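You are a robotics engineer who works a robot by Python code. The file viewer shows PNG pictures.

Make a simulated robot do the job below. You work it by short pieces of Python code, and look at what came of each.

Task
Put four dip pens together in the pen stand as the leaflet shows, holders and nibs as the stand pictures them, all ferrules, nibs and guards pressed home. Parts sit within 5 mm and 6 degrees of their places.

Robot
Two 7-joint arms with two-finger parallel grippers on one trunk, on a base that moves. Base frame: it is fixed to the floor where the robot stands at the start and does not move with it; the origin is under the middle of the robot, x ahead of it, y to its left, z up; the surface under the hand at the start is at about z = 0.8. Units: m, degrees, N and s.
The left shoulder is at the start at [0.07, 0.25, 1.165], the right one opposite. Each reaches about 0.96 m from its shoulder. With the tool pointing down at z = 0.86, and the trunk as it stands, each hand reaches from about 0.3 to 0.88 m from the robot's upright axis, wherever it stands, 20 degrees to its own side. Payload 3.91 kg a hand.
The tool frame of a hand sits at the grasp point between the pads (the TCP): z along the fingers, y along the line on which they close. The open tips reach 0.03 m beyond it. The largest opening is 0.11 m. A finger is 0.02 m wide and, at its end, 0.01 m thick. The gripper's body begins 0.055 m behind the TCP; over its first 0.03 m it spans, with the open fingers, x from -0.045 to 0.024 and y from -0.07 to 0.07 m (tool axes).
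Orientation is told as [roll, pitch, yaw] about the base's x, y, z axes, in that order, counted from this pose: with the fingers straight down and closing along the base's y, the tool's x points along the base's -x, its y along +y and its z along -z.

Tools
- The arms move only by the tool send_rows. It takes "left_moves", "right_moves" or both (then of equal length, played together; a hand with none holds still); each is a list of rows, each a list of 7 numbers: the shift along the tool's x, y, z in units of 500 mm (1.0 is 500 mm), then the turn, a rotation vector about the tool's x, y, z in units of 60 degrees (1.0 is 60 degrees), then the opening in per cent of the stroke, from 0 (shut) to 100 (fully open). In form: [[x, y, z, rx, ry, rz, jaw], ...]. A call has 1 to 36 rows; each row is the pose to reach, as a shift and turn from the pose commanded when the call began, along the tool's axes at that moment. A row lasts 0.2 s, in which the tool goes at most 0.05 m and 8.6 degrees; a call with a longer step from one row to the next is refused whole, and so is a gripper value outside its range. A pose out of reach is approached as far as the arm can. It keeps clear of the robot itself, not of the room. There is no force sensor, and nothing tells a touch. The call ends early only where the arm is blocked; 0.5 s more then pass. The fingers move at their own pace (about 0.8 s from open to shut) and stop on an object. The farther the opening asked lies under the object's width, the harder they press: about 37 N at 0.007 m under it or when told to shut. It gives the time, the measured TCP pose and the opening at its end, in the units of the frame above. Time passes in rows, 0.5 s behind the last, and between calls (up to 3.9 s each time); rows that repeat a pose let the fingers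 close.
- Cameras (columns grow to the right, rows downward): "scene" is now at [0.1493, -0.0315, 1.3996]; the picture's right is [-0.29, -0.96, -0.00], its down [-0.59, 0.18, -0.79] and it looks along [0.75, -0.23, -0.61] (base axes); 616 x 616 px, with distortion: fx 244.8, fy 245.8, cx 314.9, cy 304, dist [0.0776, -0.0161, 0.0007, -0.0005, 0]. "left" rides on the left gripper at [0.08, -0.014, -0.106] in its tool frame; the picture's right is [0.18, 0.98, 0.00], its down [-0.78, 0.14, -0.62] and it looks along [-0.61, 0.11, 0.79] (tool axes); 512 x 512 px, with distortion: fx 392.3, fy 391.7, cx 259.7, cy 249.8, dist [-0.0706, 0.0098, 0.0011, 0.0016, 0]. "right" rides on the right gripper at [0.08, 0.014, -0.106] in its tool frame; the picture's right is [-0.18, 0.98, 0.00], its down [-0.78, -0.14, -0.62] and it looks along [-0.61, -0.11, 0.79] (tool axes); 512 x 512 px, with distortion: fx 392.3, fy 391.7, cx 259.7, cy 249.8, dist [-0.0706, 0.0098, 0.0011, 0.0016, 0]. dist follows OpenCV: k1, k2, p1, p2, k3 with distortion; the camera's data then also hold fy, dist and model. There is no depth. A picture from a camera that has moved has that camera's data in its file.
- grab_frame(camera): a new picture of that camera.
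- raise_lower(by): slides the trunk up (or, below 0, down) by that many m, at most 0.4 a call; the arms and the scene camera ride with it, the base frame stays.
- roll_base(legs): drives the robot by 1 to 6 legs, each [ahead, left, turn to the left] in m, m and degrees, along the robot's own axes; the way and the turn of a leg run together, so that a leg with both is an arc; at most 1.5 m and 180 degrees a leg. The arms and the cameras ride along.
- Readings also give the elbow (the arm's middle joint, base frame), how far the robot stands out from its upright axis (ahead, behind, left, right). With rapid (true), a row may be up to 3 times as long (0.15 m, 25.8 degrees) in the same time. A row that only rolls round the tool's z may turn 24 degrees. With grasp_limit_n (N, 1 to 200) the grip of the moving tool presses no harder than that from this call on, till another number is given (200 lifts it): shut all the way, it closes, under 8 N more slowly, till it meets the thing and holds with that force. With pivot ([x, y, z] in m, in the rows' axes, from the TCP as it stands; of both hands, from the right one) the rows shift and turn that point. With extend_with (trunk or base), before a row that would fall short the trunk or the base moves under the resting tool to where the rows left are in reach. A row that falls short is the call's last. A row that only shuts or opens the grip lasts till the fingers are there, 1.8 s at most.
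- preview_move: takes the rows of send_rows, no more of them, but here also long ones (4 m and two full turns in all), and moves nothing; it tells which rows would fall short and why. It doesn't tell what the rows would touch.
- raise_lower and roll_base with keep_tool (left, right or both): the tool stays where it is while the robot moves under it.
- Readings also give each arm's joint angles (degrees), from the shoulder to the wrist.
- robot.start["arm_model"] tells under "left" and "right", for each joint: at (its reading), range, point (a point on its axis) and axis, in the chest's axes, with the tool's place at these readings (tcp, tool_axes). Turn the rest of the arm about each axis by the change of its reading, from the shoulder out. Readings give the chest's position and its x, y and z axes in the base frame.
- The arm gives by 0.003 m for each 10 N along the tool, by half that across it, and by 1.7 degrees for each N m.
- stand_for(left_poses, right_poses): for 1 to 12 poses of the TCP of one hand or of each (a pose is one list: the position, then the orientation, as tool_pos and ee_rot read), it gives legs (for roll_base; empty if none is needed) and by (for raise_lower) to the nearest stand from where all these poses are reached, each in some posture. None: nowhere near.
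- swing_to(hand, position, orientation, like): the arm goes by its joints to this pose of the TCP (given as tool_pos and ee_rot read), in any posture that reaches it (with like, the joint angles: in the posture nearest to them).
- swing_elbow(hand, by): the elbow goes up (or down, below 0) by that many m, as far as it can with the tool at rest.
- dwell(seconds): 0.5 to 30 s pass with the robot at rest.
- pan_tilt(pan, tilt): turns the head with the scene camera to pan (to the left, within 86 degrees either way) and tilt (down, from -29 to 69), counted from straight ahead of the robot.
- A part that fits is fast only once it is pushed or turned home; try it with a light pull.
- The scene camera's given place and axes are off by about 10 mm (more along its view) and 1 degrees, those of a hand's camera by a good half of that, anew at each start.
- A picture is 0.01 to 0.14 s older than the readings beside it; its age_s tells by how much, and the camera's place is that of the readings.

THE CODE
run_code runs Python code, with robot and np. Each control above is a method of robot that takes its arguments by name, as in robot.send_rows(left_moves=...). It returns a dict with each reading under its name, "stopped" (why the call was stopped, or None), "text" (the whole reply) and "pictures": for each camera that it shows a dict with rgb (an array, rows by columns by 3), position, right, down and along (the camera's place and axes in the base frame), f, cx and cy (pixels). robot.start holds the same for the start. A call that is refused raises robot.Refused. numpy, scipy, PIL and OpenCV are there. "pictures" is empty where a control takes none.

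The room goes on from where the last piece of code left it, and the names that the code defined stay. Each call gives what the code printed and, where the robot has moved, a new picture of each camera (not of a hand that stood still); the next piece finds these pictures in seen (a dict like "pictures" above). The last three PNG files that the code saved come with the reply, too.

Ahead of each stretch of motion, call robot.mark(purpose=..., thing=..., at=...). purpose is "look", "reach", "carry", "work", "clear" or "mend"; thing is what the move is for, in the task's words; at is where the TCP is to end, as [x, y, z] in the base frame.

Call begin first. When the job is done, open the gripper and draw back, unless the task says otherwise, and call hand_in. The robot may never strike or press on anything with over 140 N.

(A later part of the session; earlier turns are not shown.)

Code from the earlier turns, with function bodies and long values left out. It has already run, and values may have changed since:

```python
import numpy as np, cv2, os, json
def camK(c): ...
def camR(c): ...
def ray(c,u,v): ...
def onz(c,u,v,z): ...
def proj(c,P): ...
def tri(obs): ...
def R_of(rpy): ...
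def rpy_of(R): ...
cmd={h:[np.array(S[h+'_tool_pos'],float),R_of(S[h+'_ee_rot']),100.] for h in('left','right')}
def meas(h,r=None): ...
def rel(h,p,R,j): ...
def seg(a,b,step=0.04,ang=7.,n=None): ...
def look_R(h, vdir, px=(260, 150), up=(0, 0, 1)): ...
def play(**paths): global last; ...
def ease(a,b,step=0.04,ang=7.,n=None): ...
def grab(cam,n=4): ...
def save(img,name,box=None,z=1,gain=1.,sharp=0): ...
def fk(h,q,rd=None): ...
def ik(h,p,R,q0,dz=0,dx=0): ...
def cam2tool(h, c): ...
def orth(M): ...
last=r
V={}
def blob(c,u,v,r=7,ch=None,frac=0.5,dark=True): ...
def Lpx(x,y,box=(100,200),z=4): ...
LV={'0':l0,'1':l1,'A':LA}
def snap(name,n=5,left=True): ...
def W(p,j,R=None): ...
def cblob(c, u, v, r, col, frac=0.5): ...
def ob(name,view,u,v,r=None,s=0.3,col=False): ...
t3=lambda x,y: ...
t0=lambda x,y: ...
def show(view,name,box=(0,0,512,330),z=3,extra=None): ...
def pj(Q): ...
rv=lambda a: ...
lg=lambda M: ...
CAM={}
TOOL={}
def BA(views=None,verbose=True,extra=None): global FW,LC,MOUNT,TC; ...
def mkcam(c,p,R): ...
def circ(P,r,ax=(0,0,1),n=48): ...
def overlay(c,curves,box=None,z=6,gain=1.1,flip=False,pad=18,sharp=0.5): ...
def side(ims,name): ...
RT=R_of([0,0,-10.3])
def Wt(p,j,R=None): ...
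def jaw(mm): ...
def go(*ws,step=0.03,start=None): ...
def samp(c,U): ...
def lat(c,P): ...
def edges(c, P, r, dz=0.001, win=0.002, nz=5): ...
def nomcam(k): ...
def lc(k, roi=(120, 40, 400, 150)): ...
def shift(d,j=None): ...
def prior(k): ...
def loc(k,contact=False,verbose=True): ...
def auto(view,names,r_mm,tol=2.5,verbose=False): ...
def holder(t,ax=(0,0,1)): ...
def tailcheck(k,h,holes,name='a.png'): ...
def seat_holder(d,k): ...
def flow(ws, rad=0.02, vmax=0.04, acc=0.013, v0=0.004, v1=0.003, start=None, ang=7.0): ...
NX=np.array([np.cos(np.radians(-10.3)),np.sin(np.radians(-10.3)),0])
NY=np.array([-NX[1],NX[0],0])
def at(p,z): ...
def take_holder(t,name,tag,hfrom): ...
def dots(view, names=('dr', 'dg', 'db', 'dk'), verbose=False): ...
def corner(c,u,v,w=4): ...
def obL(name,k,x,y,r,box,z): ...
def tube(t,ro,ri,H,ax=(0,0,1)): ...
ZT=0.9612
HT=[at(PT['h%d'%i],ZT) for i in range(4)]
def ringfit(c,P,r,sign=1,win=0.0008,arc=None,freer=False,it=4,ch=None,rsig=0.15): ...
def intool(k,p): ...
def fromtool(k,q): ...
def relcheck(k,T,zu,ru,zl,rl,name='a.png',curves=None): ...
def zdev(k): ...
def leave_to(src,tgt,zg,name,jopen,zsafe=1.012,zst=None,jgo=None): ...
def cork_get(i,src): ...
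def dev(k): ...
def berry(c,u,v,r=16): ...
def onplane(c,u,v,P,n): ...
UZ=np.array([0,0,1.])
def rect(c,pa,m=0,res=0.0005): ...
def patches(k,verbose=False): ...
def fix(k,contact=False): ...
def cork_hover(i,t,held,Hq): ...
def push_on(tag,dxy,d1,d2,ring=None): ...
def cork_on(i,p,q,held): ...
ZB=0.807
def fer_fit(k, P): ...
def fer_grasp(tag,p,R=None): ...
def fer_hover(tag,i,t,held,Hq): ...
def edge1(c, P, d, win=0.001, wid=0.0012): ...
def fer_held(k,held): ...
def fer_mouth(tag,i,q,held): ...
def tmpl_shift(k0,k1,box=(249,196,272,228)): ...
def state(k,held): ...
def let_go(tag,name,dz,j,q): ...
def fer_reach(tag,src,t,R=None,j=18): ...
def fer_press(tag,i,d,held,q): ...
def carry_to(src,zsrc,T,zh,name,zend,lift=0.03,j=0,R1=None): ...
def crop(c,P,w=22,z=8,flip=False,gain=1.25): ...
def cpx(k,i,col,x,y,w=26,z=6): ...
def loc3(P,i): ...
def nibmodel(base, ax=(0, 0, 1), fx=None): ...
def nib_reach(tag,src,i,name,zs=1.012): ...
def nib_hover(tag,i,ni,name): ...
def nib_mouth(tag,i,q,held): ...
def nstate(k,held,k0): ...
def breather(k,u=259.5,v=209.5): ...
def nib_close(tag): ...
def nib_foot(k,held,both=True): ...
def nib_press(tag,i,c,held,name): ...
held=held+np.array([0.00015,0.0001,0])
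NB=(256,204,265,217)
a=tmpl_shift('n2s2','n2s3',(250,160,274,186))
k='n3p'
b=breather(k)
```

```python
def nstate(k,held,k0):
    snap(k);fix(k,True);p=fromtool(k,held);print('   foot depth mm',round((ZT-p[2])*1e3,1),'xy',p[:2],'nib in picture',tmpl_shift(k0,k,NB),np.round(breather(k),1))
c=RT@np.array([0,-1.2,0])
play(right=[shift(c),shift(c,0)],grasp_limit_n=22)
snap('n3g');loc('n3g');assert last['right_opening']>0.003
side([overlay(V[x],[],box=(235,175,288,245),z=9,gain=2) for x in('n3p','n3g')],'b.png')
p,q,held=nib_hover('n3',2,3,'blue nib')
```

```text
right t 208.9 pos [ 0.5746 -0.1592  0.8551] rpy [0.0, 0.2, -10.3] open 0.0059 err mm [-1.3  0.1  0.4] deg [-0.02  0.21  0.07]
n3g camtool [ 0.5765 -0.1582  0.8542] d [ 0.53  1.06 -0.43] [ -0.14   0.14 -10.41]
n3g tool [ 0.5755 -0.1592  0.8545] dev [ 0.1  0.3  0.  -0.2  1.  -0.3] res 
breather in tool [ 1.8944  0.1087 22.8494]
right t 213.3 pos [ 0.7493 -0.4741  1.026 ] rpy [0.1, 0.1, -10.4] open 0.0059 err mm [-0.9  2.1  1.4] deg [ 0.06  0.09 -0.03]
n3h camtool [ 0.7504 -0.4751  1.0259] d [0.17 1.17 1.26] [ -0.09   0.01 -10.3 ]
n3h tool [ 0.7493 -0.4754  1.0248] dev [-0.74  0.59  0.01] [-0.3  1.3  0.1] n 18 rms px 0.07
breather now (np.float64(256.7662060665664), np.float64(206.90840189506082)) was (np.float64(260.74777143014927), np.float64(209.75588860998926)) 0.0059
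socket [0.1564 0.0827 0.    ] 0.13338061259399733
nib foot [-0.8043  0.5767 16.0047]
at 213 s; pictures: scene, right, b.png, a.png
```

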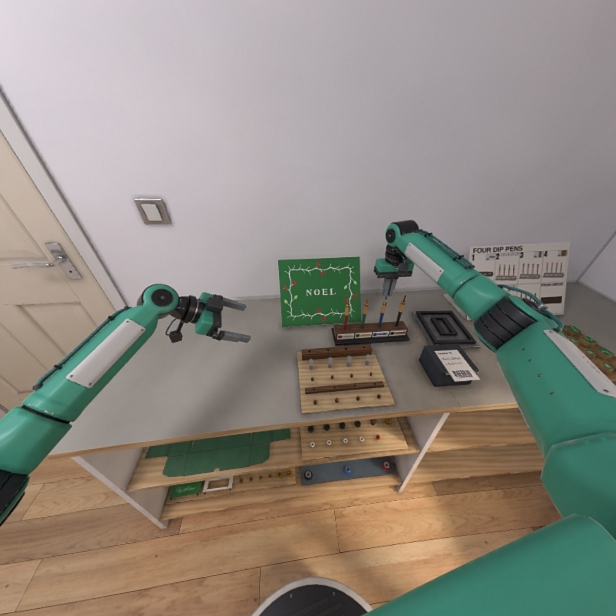

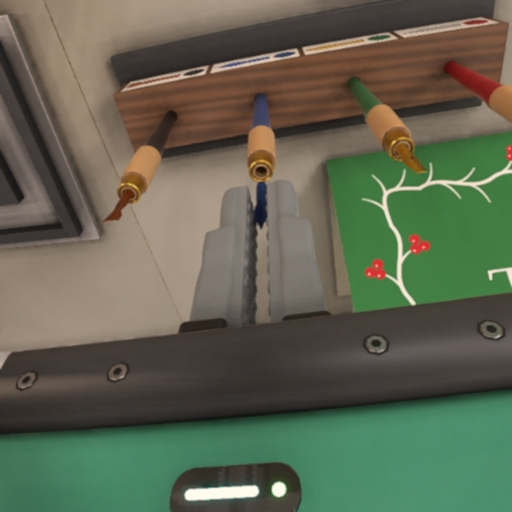

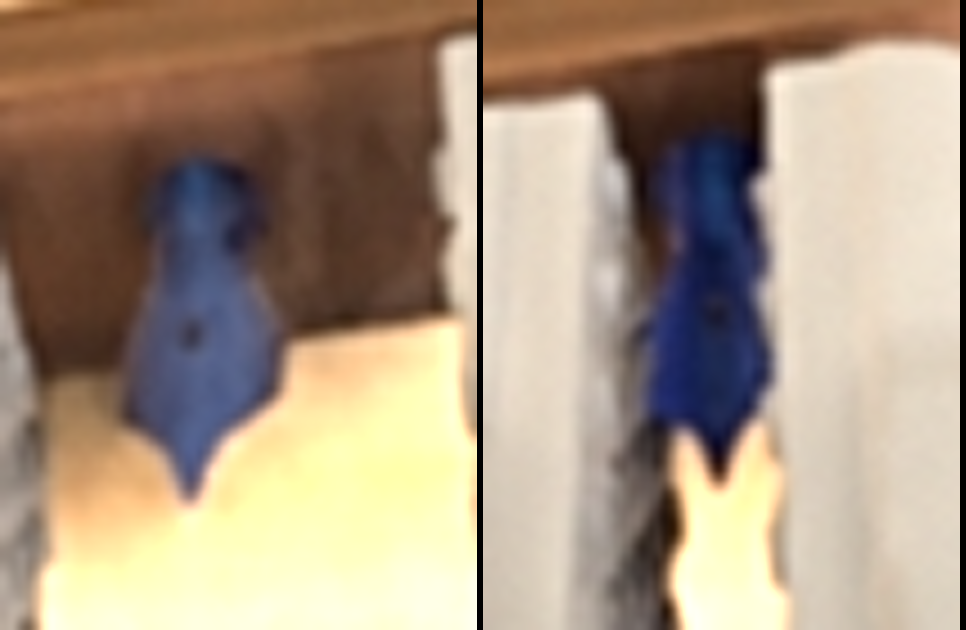

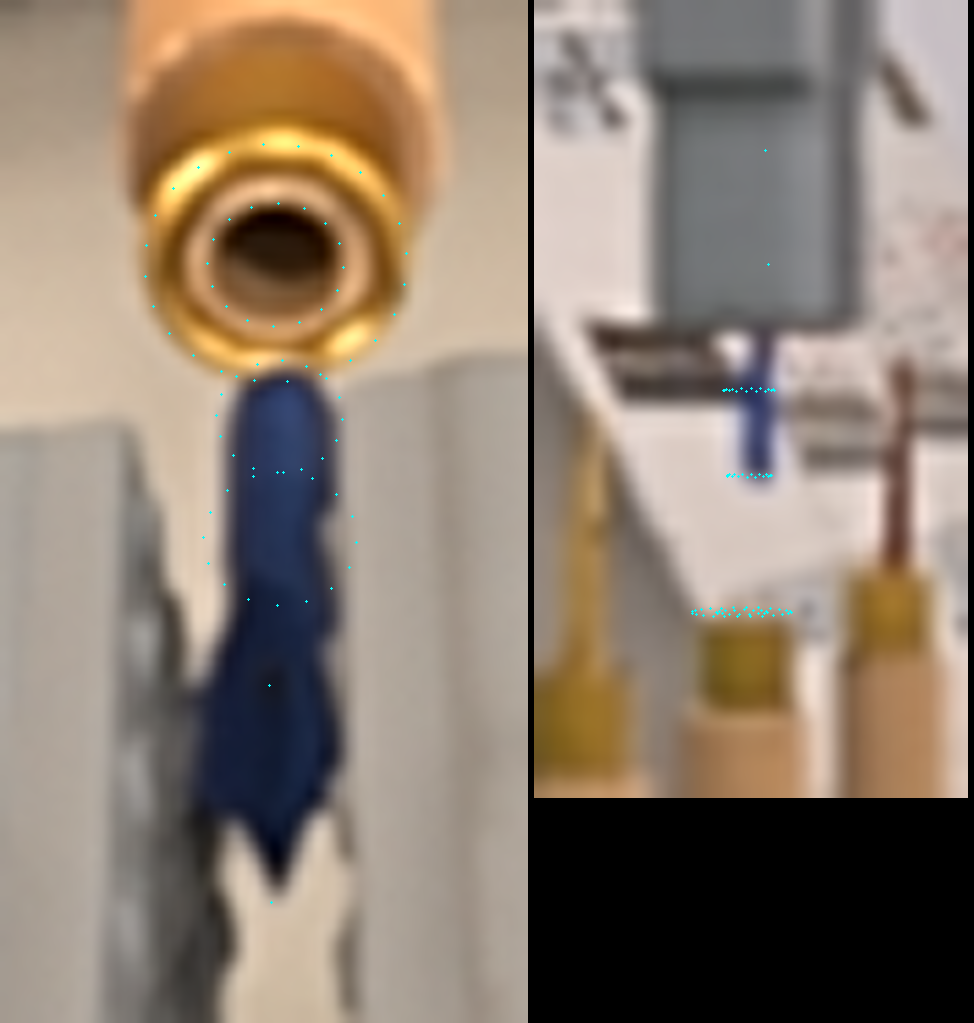

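```python
held=nib_foot('n3h',held);print(held*1e3)
d=nib_mouth('n3',2,q,held)
```

```text
shank edges [(np.float64(0.11), np.float64(2.27)), (np.float64(0.08), np.float64(2.29)), (np.float64(0.06), np.float64(2.26))]
foot near edge 0.3013744192935878
[-0.7677 -0.1266 47.5474]
right t 214.2 pos [ 0.7504 -0.4773  1.0112] rpy [0.1, 0.1, -10.4] open 0.0059 err mm [-0.4 -0.7  0.6] deg [ 0.06  0.09 -0.03]
n3i camtool [ 0.7508 -0.4764  1.0102] d [ 0.03  0.13 -0.46] [ -0.11   0.03 -10.34]
n3i tool [ 0.7498 -0.4764  1.0103] dev [-0.83 -0.06 -0.42] [ 0.1  1.5 -0.2] n 15 rms px 0.08
to go [ 0.3239  0.4667 -1.5727]
L nib [(np.float64(0.22), np.float64(0.0)), (np.float64(0.16), np.float64(0.0))] ferrule [(np.float64(-0.84), np.float64(5.36)), (np.float64(-0.82), np.float64(5.27))]
at 214 s; pictures: scene, right, a.png
```

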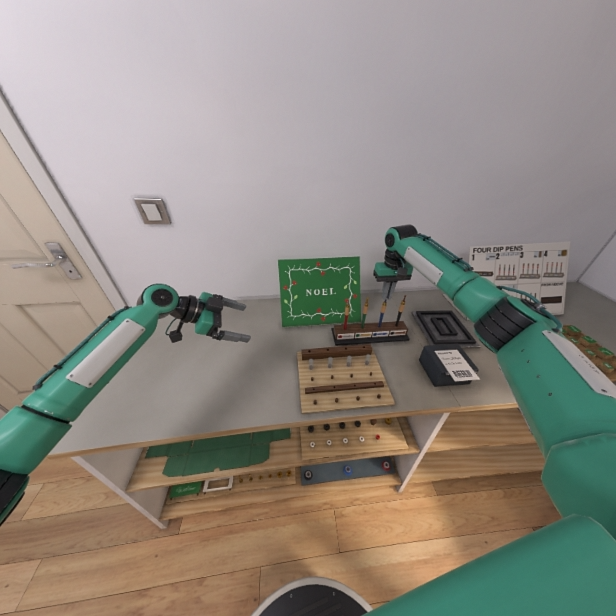

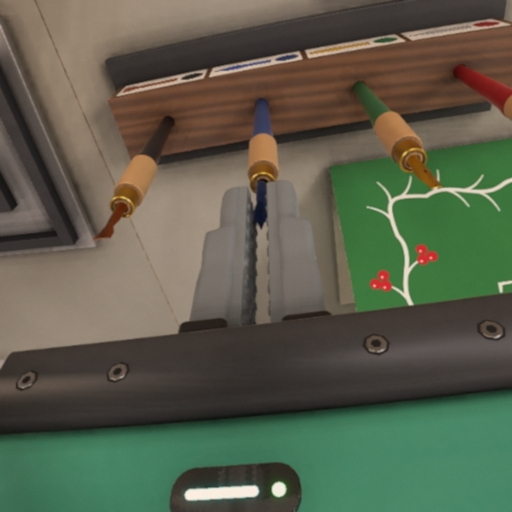

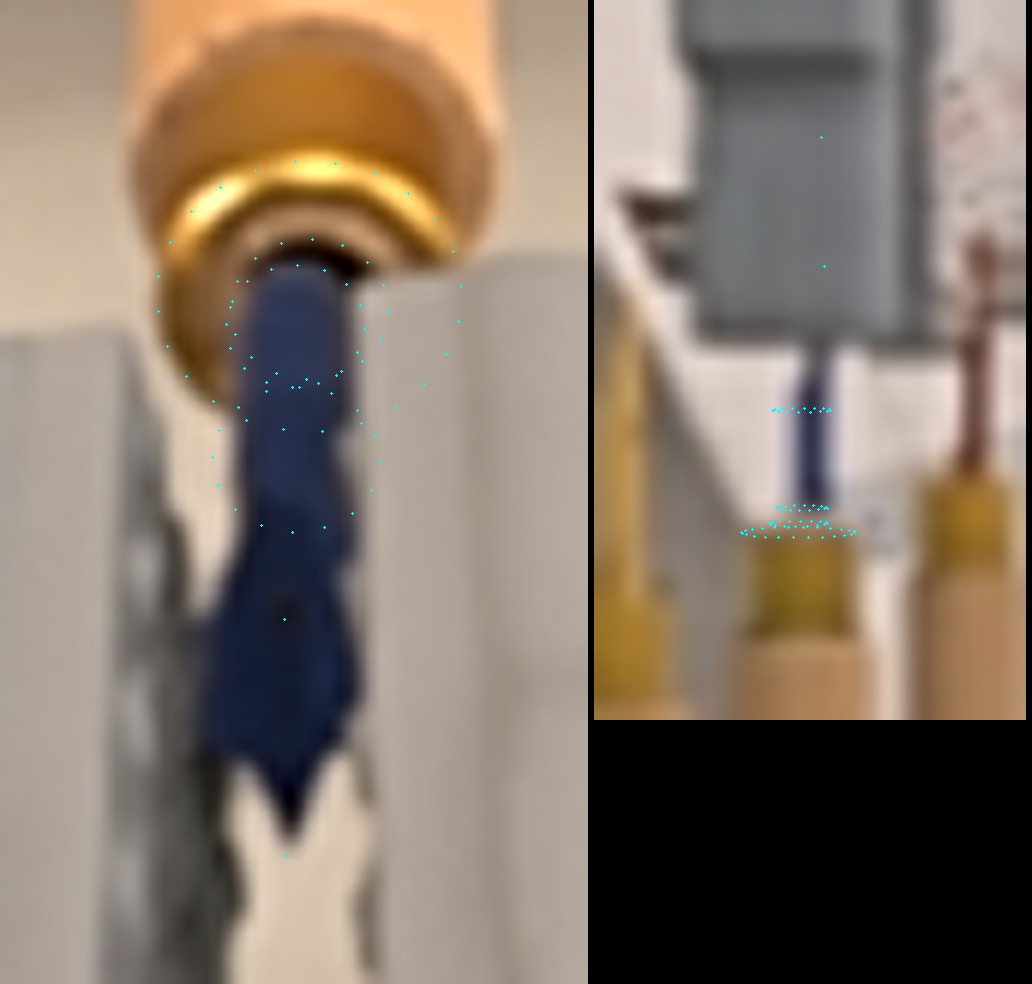

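```python
NB=(254,204,268,228)
print(nib_press('n3',2,[0.35,0.4],held,'blue nib'))
```

```text
right t 215.0 pos [ 0.7504 -0.4767  1.006 ] rpy [0.1, 0.1, -10.4] open 0.0059 err mm [-0.7 -0.5  1.4] deg [ 0.06  0.09 -0.03]
n3s1 camtool [ 0.752  -0.4745  1.0046] d [ 0.89  1.63 -0.03] [ -0.11   0.08 -10.35]
n3s1 tool [ 0.7511 -0.4756  1.0048] dev [0.1  0.39 0.04] [-0.1  1.6 -0.5] n 13 rms px 0.04
   foot depth mm 4.0 xy [ 0.7518 -0.4759] nib in picture (np.float64(0.0), np.float64(0.0), 1.0) [257.  206.2]
right t 216.0 pos [ 0.7501 -0.4764  0.9993] rpy [0.0, -0.1, -10.3] open 0.0059 err mm [-1.  -0.2  5.7] deg [-0.07 -0.09  0.07]
n3s2 camtool [ 0.7514 -0.4757  0.9987] d [0.29 0.48 5.09] [ -0.04  -0.17 -10.28]
n3s2 tool [ 0.7504 -0.4753  0.9986] dev [-0.54  0.69  4.88] [ 0.1 -1.5  0.4] n 13 rms px 0.1
   foot depth mm 10.1 xy [ 0.7513 -0.4756] nib in picture (np.float64(-0.25), np.float64(0.25), 0.96) [260.4 209.9]
right t 216.9 pos [ 0.7502 -0.4764  1.0027] rpy [0.0, 0.1, -10.2] open 0.0059 err mm [-0.9 -0.2  1.2] deg [-0.04  0.11  0.17]
n3s3 camtool [ 0.7501 -0.4754  1.001 ] d [-1.02  0.77 -0.5 ] [ -0.16   0.08 -10.33]
n3s3 tool [ 0.7505 -0.4758  1.0012] dev [-0.49  0.17 -0.42] [-1.   1.6 -0.2] n 13 rms px 0.08
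   foot depth mm 7.5 xy [ 0.7512 -0.4761] nib in picture (np.float64(-0.25), np.float64(0.25), 0.96) [260.3 209.8]
pen in picture (np.float64(0.0), np.float64(0.0), 1.0)
True
at 217 s; pictures: scene, right, b.png
```

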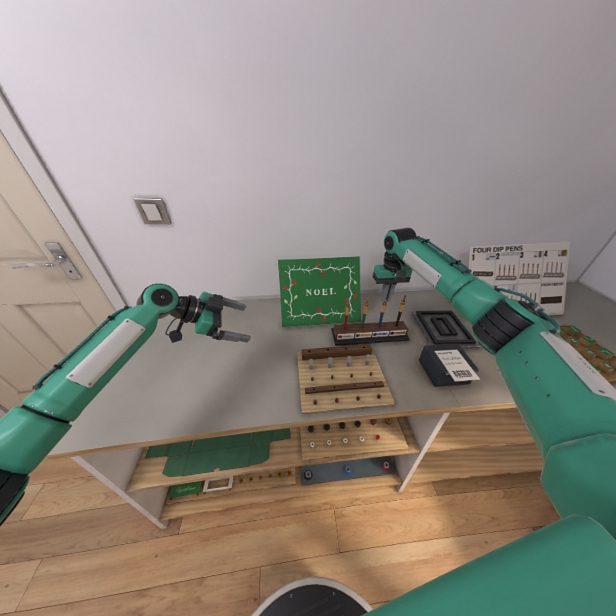

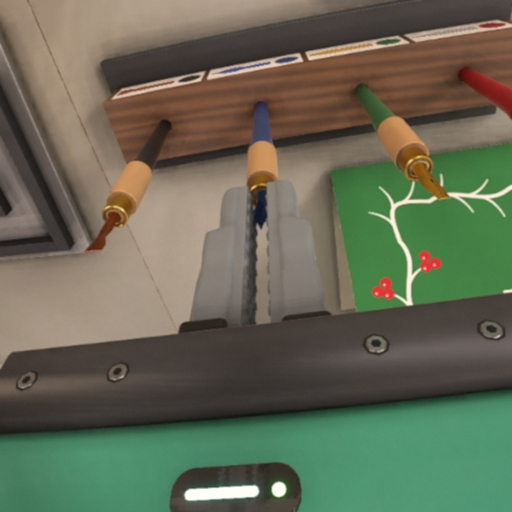

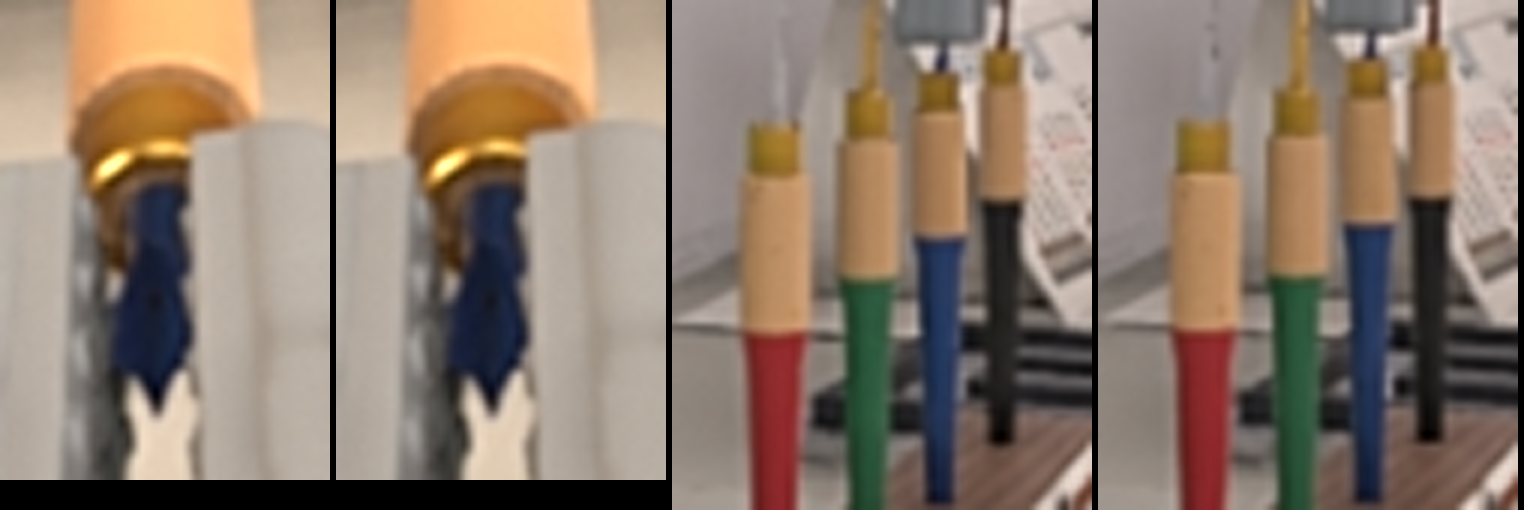

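```python
let_go('n3','blue nib',-2.8,18,HT[2])
Pg,res=tri([(CAM['A'],*t3(1071,378)),(CAM['B'],*t3(806,268)),(CAM['c3a'],*t3(838,793)),(CAM['D'],244.5,45.5)]);print(Pg,res)
Pb,res=tri([(CAM['A'],*t3(1046,333)),(CAM['B'],*t3(803,222)),(CAM['c3a'],*t3(829,660))]);print(Pb,res)
cv_=tube(Pg,0.0072,0.006,Pg[2]-ZB)
side([overlay(CAM[k],cv_,z=8,pad=8) for k in ('B','D','c3a','M')]+[overlay(lc('n3r'),cv_,z=9,flip=True,pad=8)],'a.png')
```

```text
right t 217.5 pos [ 0.7507 -0.4766  0.9997] rpy [0.0, 0.2, -10.2] open 0.0203 err mm [-0.4 -0.4  1. ] deg [-0.02  0.21  0.17]
n3r camtool [ 0.7513 -0.4746  0.9984] d [ 0.2   1.55 -0.33] [ -0.04   0.15 -10.31]
n3r tool [ 0.751  -0.4756  0.9988] dev [ 0.01  0.41 -0.03] [0.3 1.3 0.2] n 13 rms px 0.09
[ 0.6245 -0.3656  0.8498] [array([0.4, 0.5]), array([ 0.3, -0.6]), array([-0.4, -0.5]), array([-0.7,  0.4])]
[ 0.6236 -0.3656  0.8103] [array([ 0.1, -0.3]), array([0.1, 0.4]), array([-0.4,  0.1])]
at 218 s; pictures: scene, right, a.png
```

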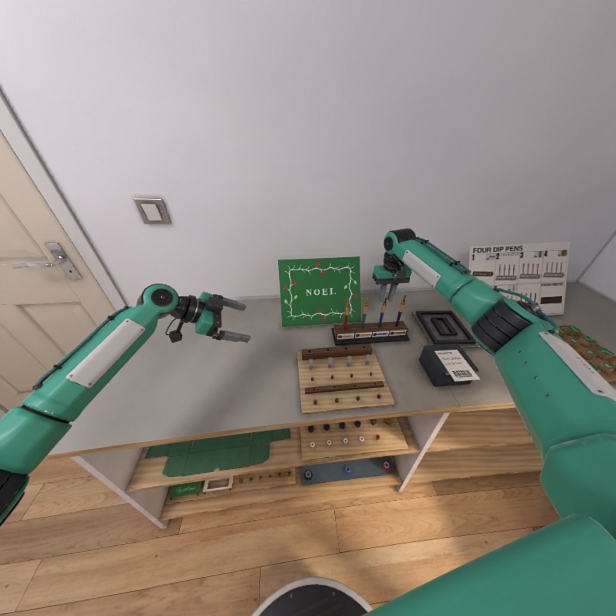

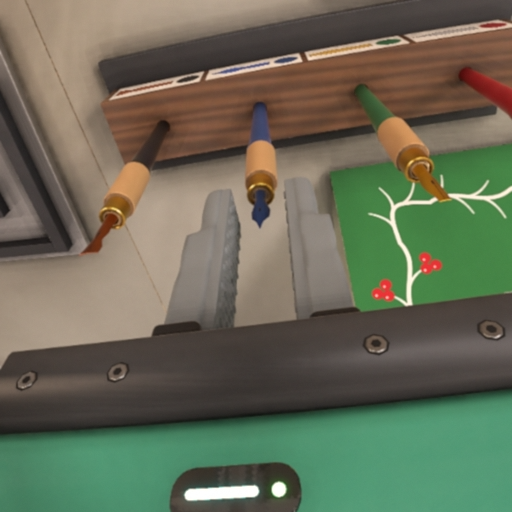

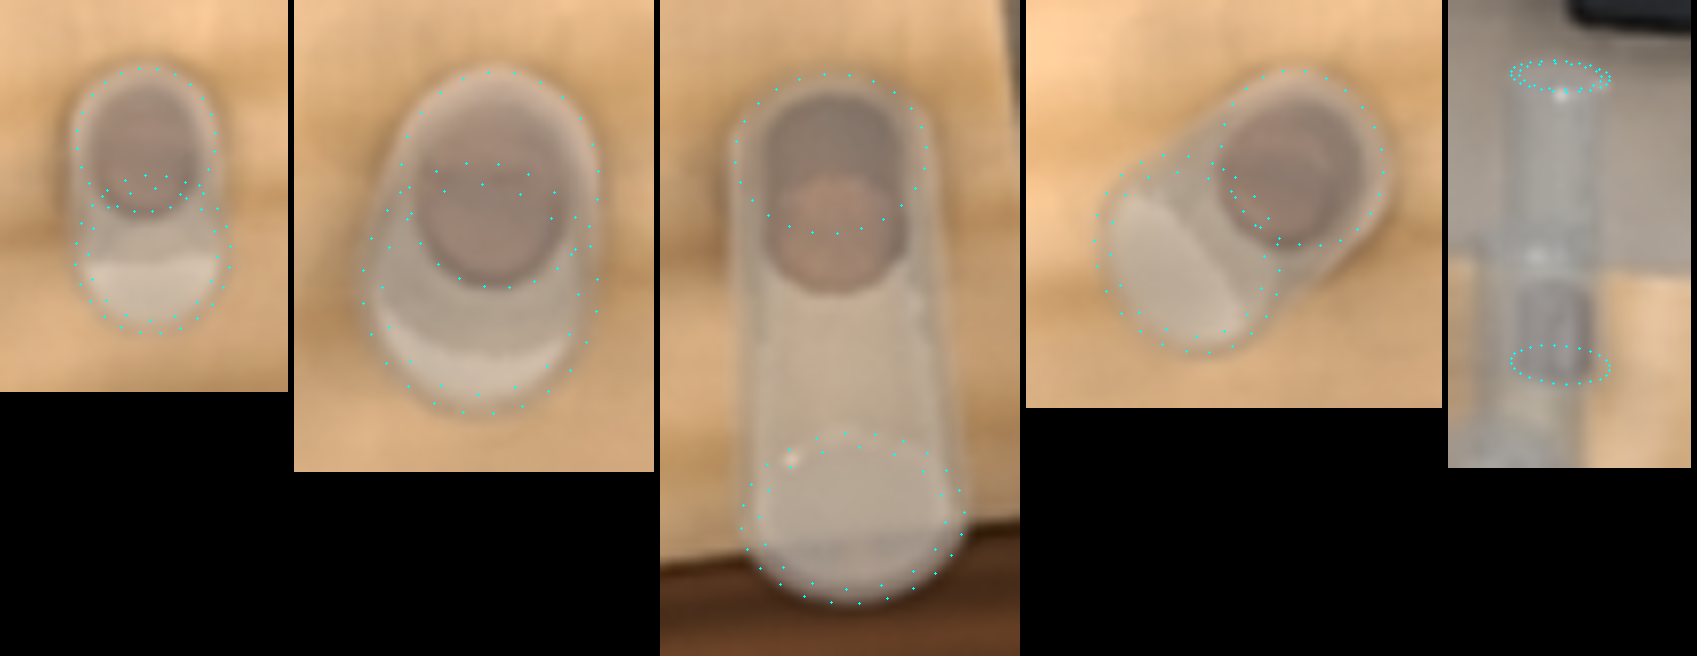

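```python
GH=0.043;ZGT=ZB+GH;ZGG=0.862
GD=[np.array([0.6243,-0.3654,ZGT])+NY*0.065*(3-i) for i in range(4)]
def guard_fit(k,P):
    # P: centre of the closed top
    c=CAM[k];P=np.array(P)
    for _ in range(2):
        n=lat(c,P);d=np.cross(n,UZ)
        e=[edges(c,P-UZ*z,0.0075,0.002,0.0011) for z in(0.008,0.02,0.032)];o=np.median([x[0] for x in e])*1e-3;P=P+n*o
        a=edge1(c,P-UZ*GH-d*0.0075,d,0.0011);b=edge1(c,P+d*0.0072,d,0.0011);P=P+d*(a+b)/2
    print('  edges',np.array(e).tolist(),'near foot',round(a*1e3,2),'far top',round(b*1e3,2))
    return P
def guard_reach(tag,src,i):
    t=GD[i]
    robot.mark(purpose='reach',thing='guard',at=list(at(t,ZGG)))
    play(right=flow([Wt(at(src,1.035),cmd['right'][2])+[0.025],Wt(at(src-0.05*NX,1.035),25),Wt(at(t,0.935),25),Wt(at(t,0.885),25)+[0.025],Wt(at(t,ZGG),25)+[0.012]],rad=0.025))
    k=tag+'p';snap(k);loc(k)
    P=guard_fit(k,t);print(P,intool(k,P)*1e3)
    side([overlay(CAM[k],tube(P,0.0075,0.006,GH),z=9,pad=14)],'a.png')
    return P
P=guard_reach('g3',HT[2],3)
```

```text
right t 221.5 pos [ 0.6239 -0.3659  0.8631] rpy [-0.1, -0.1, -10.4] open 0.0273 err mm [-0.7 -0.6  1.1] deg [-0.17 -0.07 -0.03]
g3p camtool [ 0.6244 -0.3646  0.8631] d [-0.16  0.7   1.16] [ -0.14  -0.22 -10.36]
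g3p tool [ 0.6243 -0.3653  0.8625] dev [-0.   0.1  0.5 -0.8 -0.7 -0.4] res 
  edges [[-0.04, 7.71], [0.05, 7.75], [-0.0, 7.64]] near foot -0.11 far top 0.11
[ 0.6243 -0.3651  0.85  ] [-0.0201  0.1979 12.4696]
at 221 s; pictures: scene, right, a.png
```

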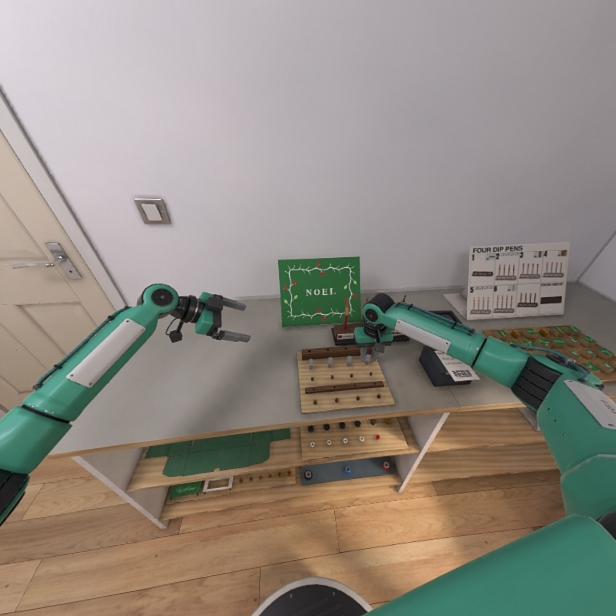

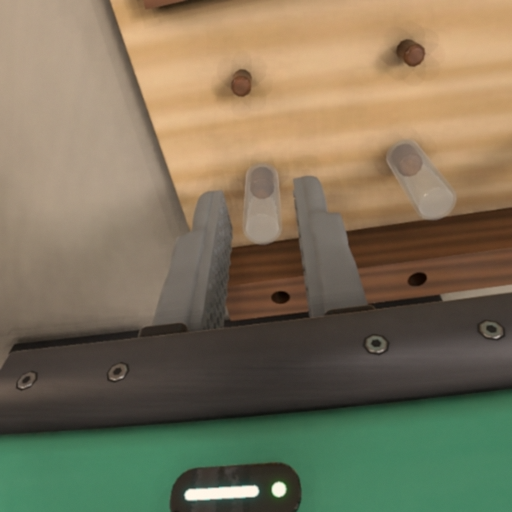

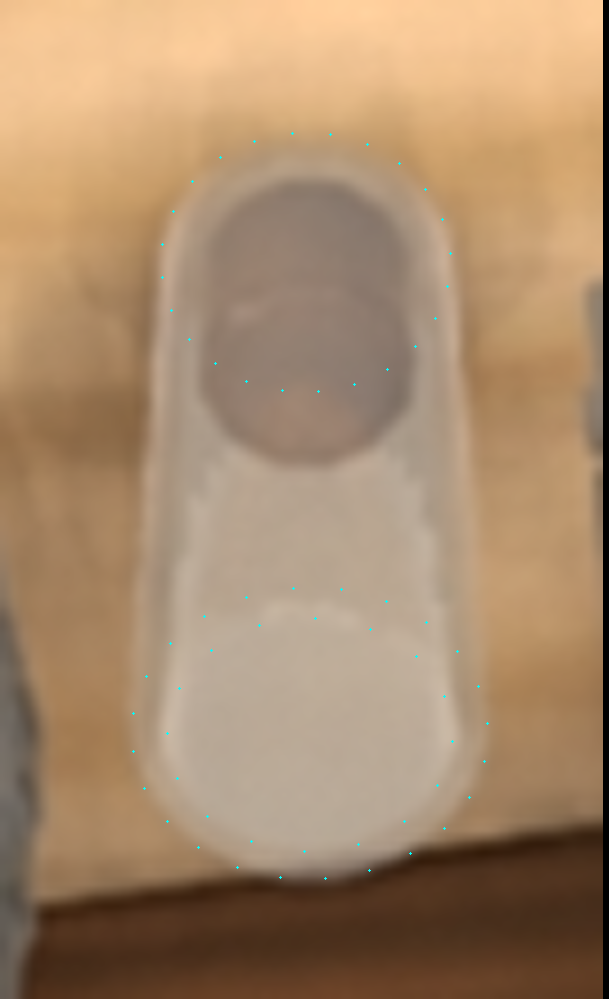

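```python
def pen_fit(k,i):
    # centre of the ferrule's top, from its lip's near side and the cork's sides
    c=CAM[k];P=at(HT[i],0.9603)
    for _ in range(2):
        n=lat(c,P);d=np.cross(n,UZ)
        e=[edges(c,at(P,z),0.0073,0.001,0.0011) for z in(0.938,0.943,0.947)];P=P+n*np.median([x[0] for x in e])*1e-3
    P2,_,er=ringfit(c,P,0.0047,win=0.001,arc=(100,260))
    print('  cork sides',((P-HT[i])*1e3)[:2],np.array(e).tolist(),'ferrule lip',((P2-HT[i])*1e3)[:2],round(er,2))
    return P2+n*((P-P2)@n)*0.5
def guard_hover(tag,i,P):
    k=tag+'p';q=intool(k,P);dy=q[1]*1e3+0.18;c=RT@np.array([0,dy*0.65,0]);assert abs(dy)<2
    play(right=([shift(c)] if abs(dy)>0.5 else [])+[shift(c if abs(dy)>0.5 else [0,0,0],0)],grasp_limit_n=30)
    k=tag+'g';snap(k);loc(k);assert 0.012<last['right_opening']<0.016
    held=np.array([q[0]-0.0003,-0.00018,(q[2]+TOOL[k][0][2]-ZGT)/2])
    T=HT[i]-RT@np.array([held[0],held[1],0]);zh=0.9887+0.006+GH+held[2]
    carry_to(GD[i],ZGG,T,zh,'guard',1.006,lift=0.024)
    k=tag+'h';snap(k);fix(k)
    P=fromtool(k,held);c=CAM[k];n=lat(c,P);d=np.cross(n,UZ)
    print('near foot',edge1(c,P-UZ*GH-d*0.0075,d,0.0012)*1e3,'far top',edge1(c,P+d*0.0072,d,0.0012)*1e3,'foot sides',edges(c,P-UZ*0.041,0.0076,0.001,0.0011))
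    q=pen_fit(k,i);print('guard',(P-HT[i])*1e3,'pen',(q-HT[i])*1e3)
    cv_=tube(P,0.0076,0.006,GH)+[circ(q,0.0047,n=20),circ(q,0.0058,n=24)]
    side([overlay(c,cv_,z=9,pad=16),overlay(lc(k),cv_,z=14,flip=True,pad=10,gain=1.2,sharp=1.0)],'a.png')
    return q,held
q,held=guard_hover('g3',3,P)
```

```text
right t 222.5 pos [ 0.624 -0.366  0.863] rpy [-0.1, 0.1, -10.3] open 0.0145 err mm [-0.6 -0.7  1. ] deg [-0.14  0.13  0.07]
g3g camtool [ 0.6247 -0.3663  0.8629] d [ 0.12 -1.07  0.92] [ -0.05   0.01 -10.43]
g3g tool [ 0.6243 -0.3657  0.8624] dev [ 0.  -0.3  0.4 -0.4  0.4 -0.3] res 
right t 226.5 pos [ 0.7368 -0.5427  1.0514] rpy [-0.1, 0.1, -10.3] open 0.0145 err mm [-1.5  0.5  1.4] deg [-0.14  0.13  0.07]
g3h camtool [ 0.7368 -0.5432  1.0505] d [-1.46 -0.05  0.58] [ -0.12  -0.01 -10.4 ]
g3h tool [ 0.7372 -0.5433  1.0503] dev [-1.12 -0.35  0.2 ] [-1.1  0.9 -0.4] n 10 rms px 0.11
near foot 0.18553157550599014 far top 0.13632194645118922 foot sides (np.float64(0.25), np.float64(7.6))
  cork sides [-0.2488 -0.6969] [[0.56, 7.58], [0.0, 7.16], [-0.14, 6.3]] ferrule lip [-0.4496 -0.1253] 0.12
guard [-1.1287 -0.3616 76.6977] pen [-0.5301 -0.3448 -0.9   ]
at 226 s; pictures: scene, right, a.png
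```

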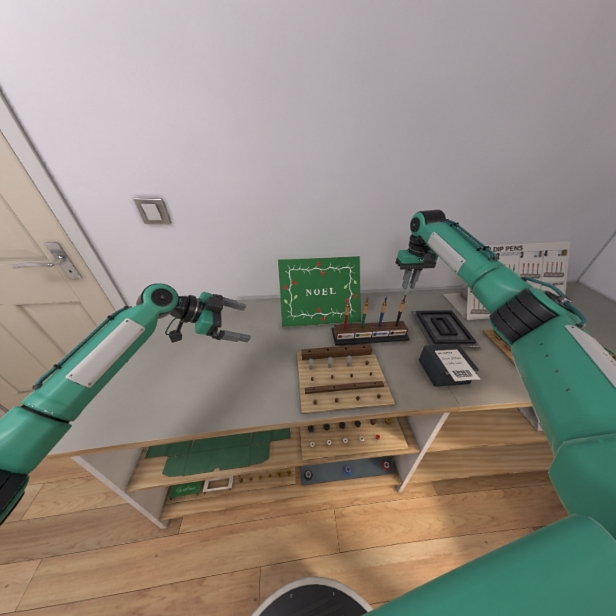

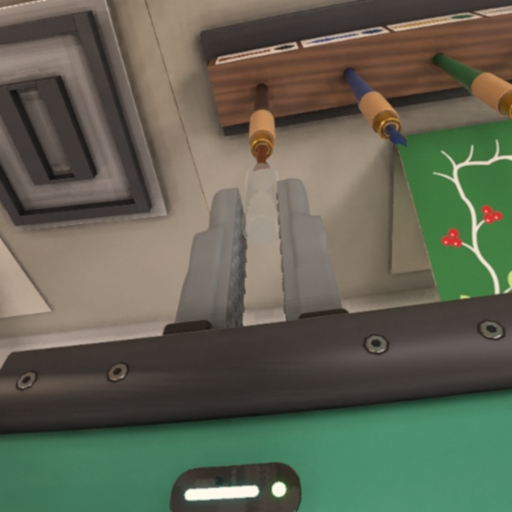

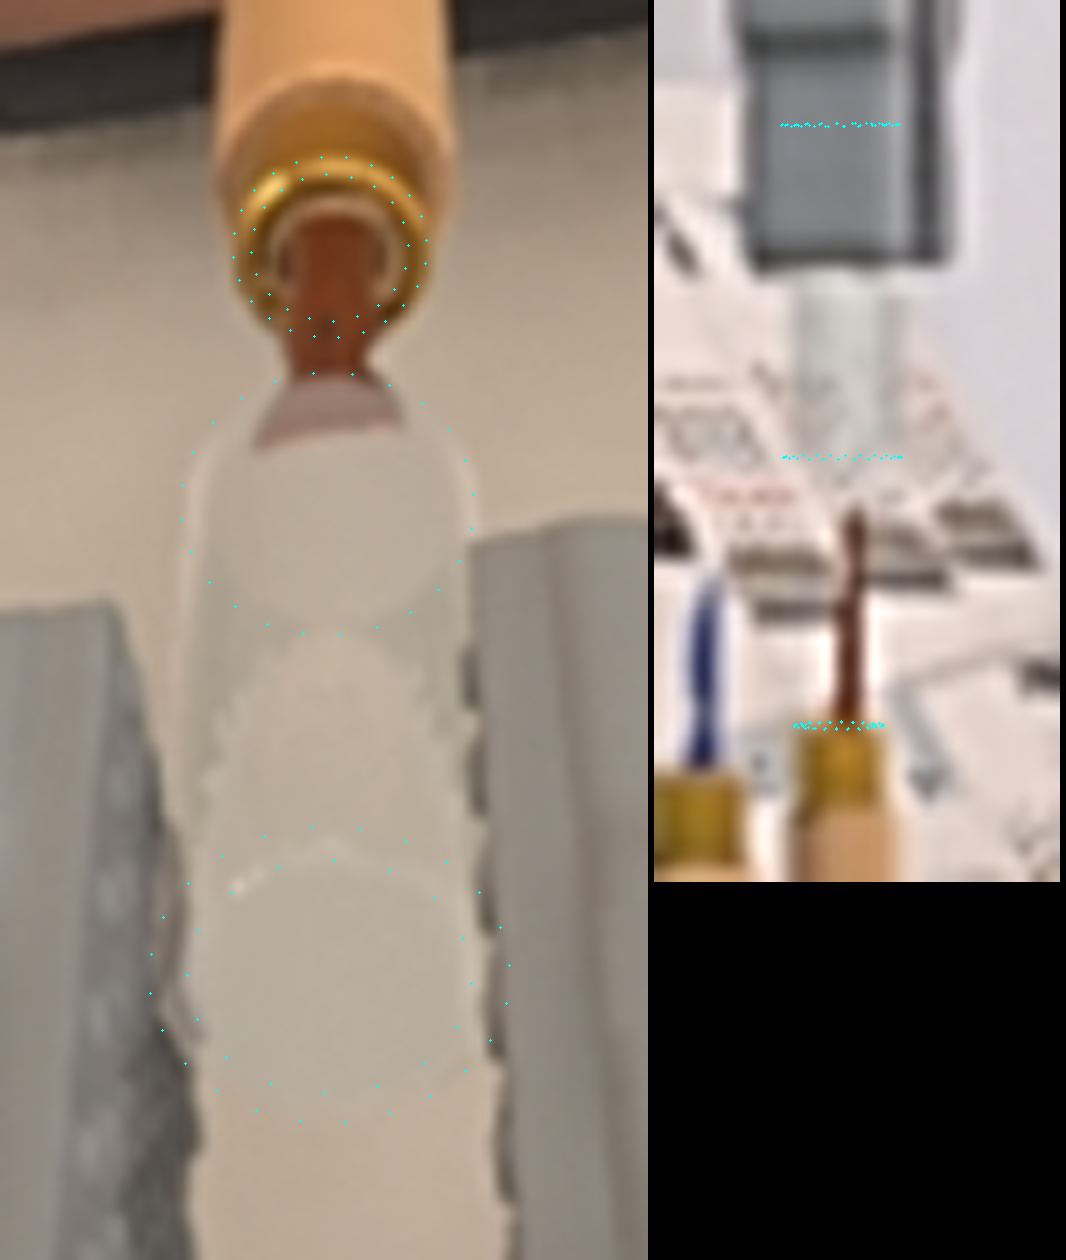

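```python
def guard_mouth(tag,i,q,held):
    k=tag+'h';P=fromtool(k,held);d=(q-P+0.25*dev(k))*1e3;c=[d[0],d[1]]
    dz=(P[2]-GH-0.9603)*1e3-2.3
    play(right=flow([shift(c+[-3]),shift(c+[-dz])],vmax=0.007,rad=0.001))
    k=tag+'i';snap(k);fix(k)
    P=fromtool(k,held);c=CAM[k];n=lat(c,P);dd=np.cross(n,UZ)
    e=[edges(c,at(q,z),0.0073,0.001,0.0011) for z in(0.930,0.936,0.942)];print('cork sides',np.array(e).tolist())
    print('near foot',edge1(c,P-UZ*GH-dd*0.0076,dd,0.0012)*1e3,'cork top near',edge1(c,at(q,0.9503)-dd*0.0073,dd,0.0009)*1e3)
    d=(q-P)*1e3;print('to go',d)
    cv_=tube(P,0.0076,0.006,GH)+[circ(q,0.0058,n=24),circ(at(q,0.9503),0.0073,n=24)]
    side([overlay(c,cv_,z=9,pad=14),overlay(lc(k),cv_,z=14,flip=True,pad=10,gain=1.2,sharp=1.0)],'a.png')
    return d
held=held-[0.00015,0,0];q=q+[0.0001,0,0]
d=guard_mouth('g3',3,q,held)
```

```text
right t 227.8 pos [ 0.7385 -0.5439  1.0192] rpy [-0.1, 0.2, -10.3] open 0.0145 err mm [-0.1 -0.7  1.5] deg [-0.12  0.23  0.07]
g3i camtool [ 0.7396 -0.5421  1.0185] d [1.06 1.16 0.8 ] [ -0.04  -0.04 -10.38]
g3i tool [ 0.7383 -0.5425  1.0179] dev [-0.27  0.52  0.11] [ 0.   1.2 -0.5] n 9 rms px 0.1
cork sides [[0.23, 7.49], [0.2, 7.41], [0.15, 6.16]]
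near foot 0.3633806287888699 cork top near 0.23527906303652552
to go [ -0.5538  -0.7588 -45.2155]
at 228 s; pictures: scene, right, a.png
```

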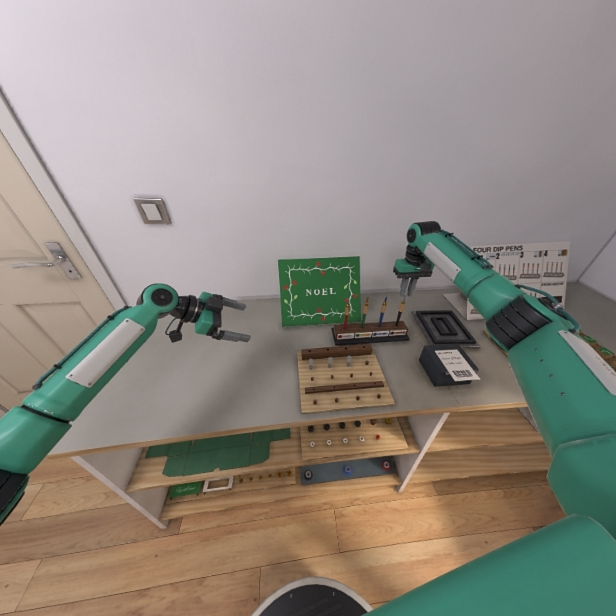

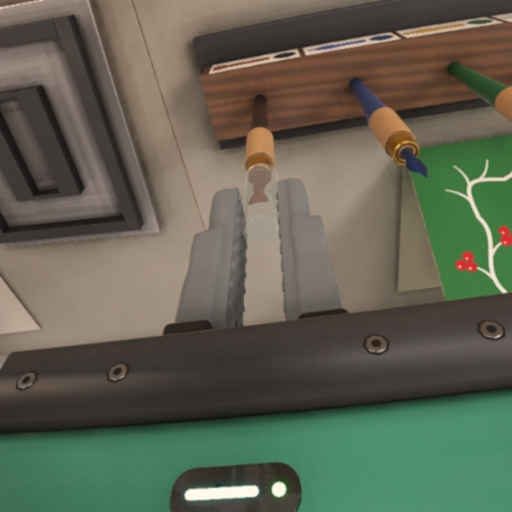

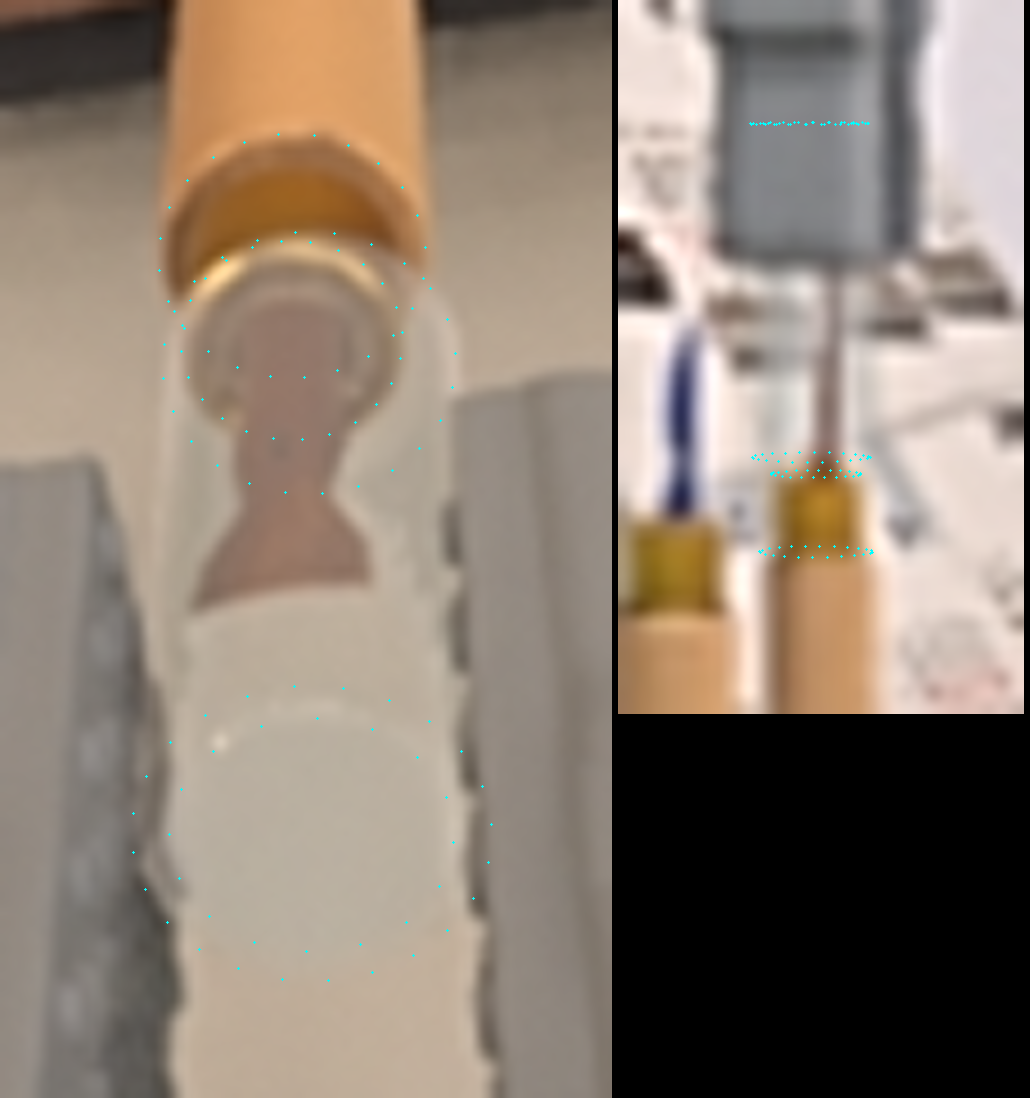

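```python
def gstate(k,held):
    snap(k);fix(k,True);p=fromtool(k,held);print('   guard foot z',round(p[2]-GH,4),'xy',p[:2],'open',last['right_opening'])
def guard_press(tag,i,c,held,extra=4.5):
    c=list(c)
    play(right=[shift(c+[-0.3])]+flow([shift(c+[-6.5])],vmax=0.003,start=shift(c+[-0.3])))
    gstate(tag+'s1',held)
    if dev(tag+'s1')[2]>0.0015: print('held back');return False
    z=prior(tag+'s1')[0][2]-held[2]-GH
    robot.mark(purpose='work',thing='guard',at=list(at(HT[i],1.006)))
    play(right=flow([shift([0,0,(0.9503-z)*1e3-extra])],vmax=0.004));gstate(tag+'s2',held)
    ks=[tag+'i',tag+'s1',tag+'s2']
    side([overlay(V[k],[],box=(235,145,290,255),z=6,gain=1.2,sharp=1) for k in ks]+[overlay(LV[ks[-1]],[],box=(230,130,300,215),z=8,flip=True,sharp=1)],'a.png')
    return True
print(guard_press('g3',3,[-0.5,-0.65],held))
```

```text
right t 228.9 pos [ 0.7375 -0.5438  1.0107] rpy [-0.1, 0.1, -10.4] open 0.0145 err mm [-0.6  0.1 -0.5] deg [-0.14  0.13 -0.03]
g3s1 camtool [ 0.7384 -0.5431  1.0109] d [ 0.33  0.8  -0.23] [ -0.17   0.08 -10.32]
g3s1 tool [ 0.7379 -0.5432  1.0109] dev [-0.14  0.46 -0.46] [-1.5  1.9 -1.3] n 9 rms px 0.06
   guard foot z 0.9554 xy [ 0.7383 -0.5435] open 0.0145
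right t 229.7 pos [ 0.7378 -0.5436  1.0056] rpy [-0.1, -0.2, -10.2] open 0.0145 err mm [-0.3  0.3  4.5] deg [-0.19 -0.17  0.17]
g3s2 camtool [ 0.7376 -0.5418  1.0056] d [-0.51  2.04  4.5 ] [ -0.25  -0.21 -10.4 ]
g3s2 tool [ 0.7374 -0.5423  1.0051] dev [-0.6   1.45  3.89] [-3.2 -2.  -0.9] n 8 rms px 0.08
   guard foot z 0.9497 xy [ 0.7379 -0.5426] open 0.0145
True
at 230 s; pictures: scene, right, a.png
```

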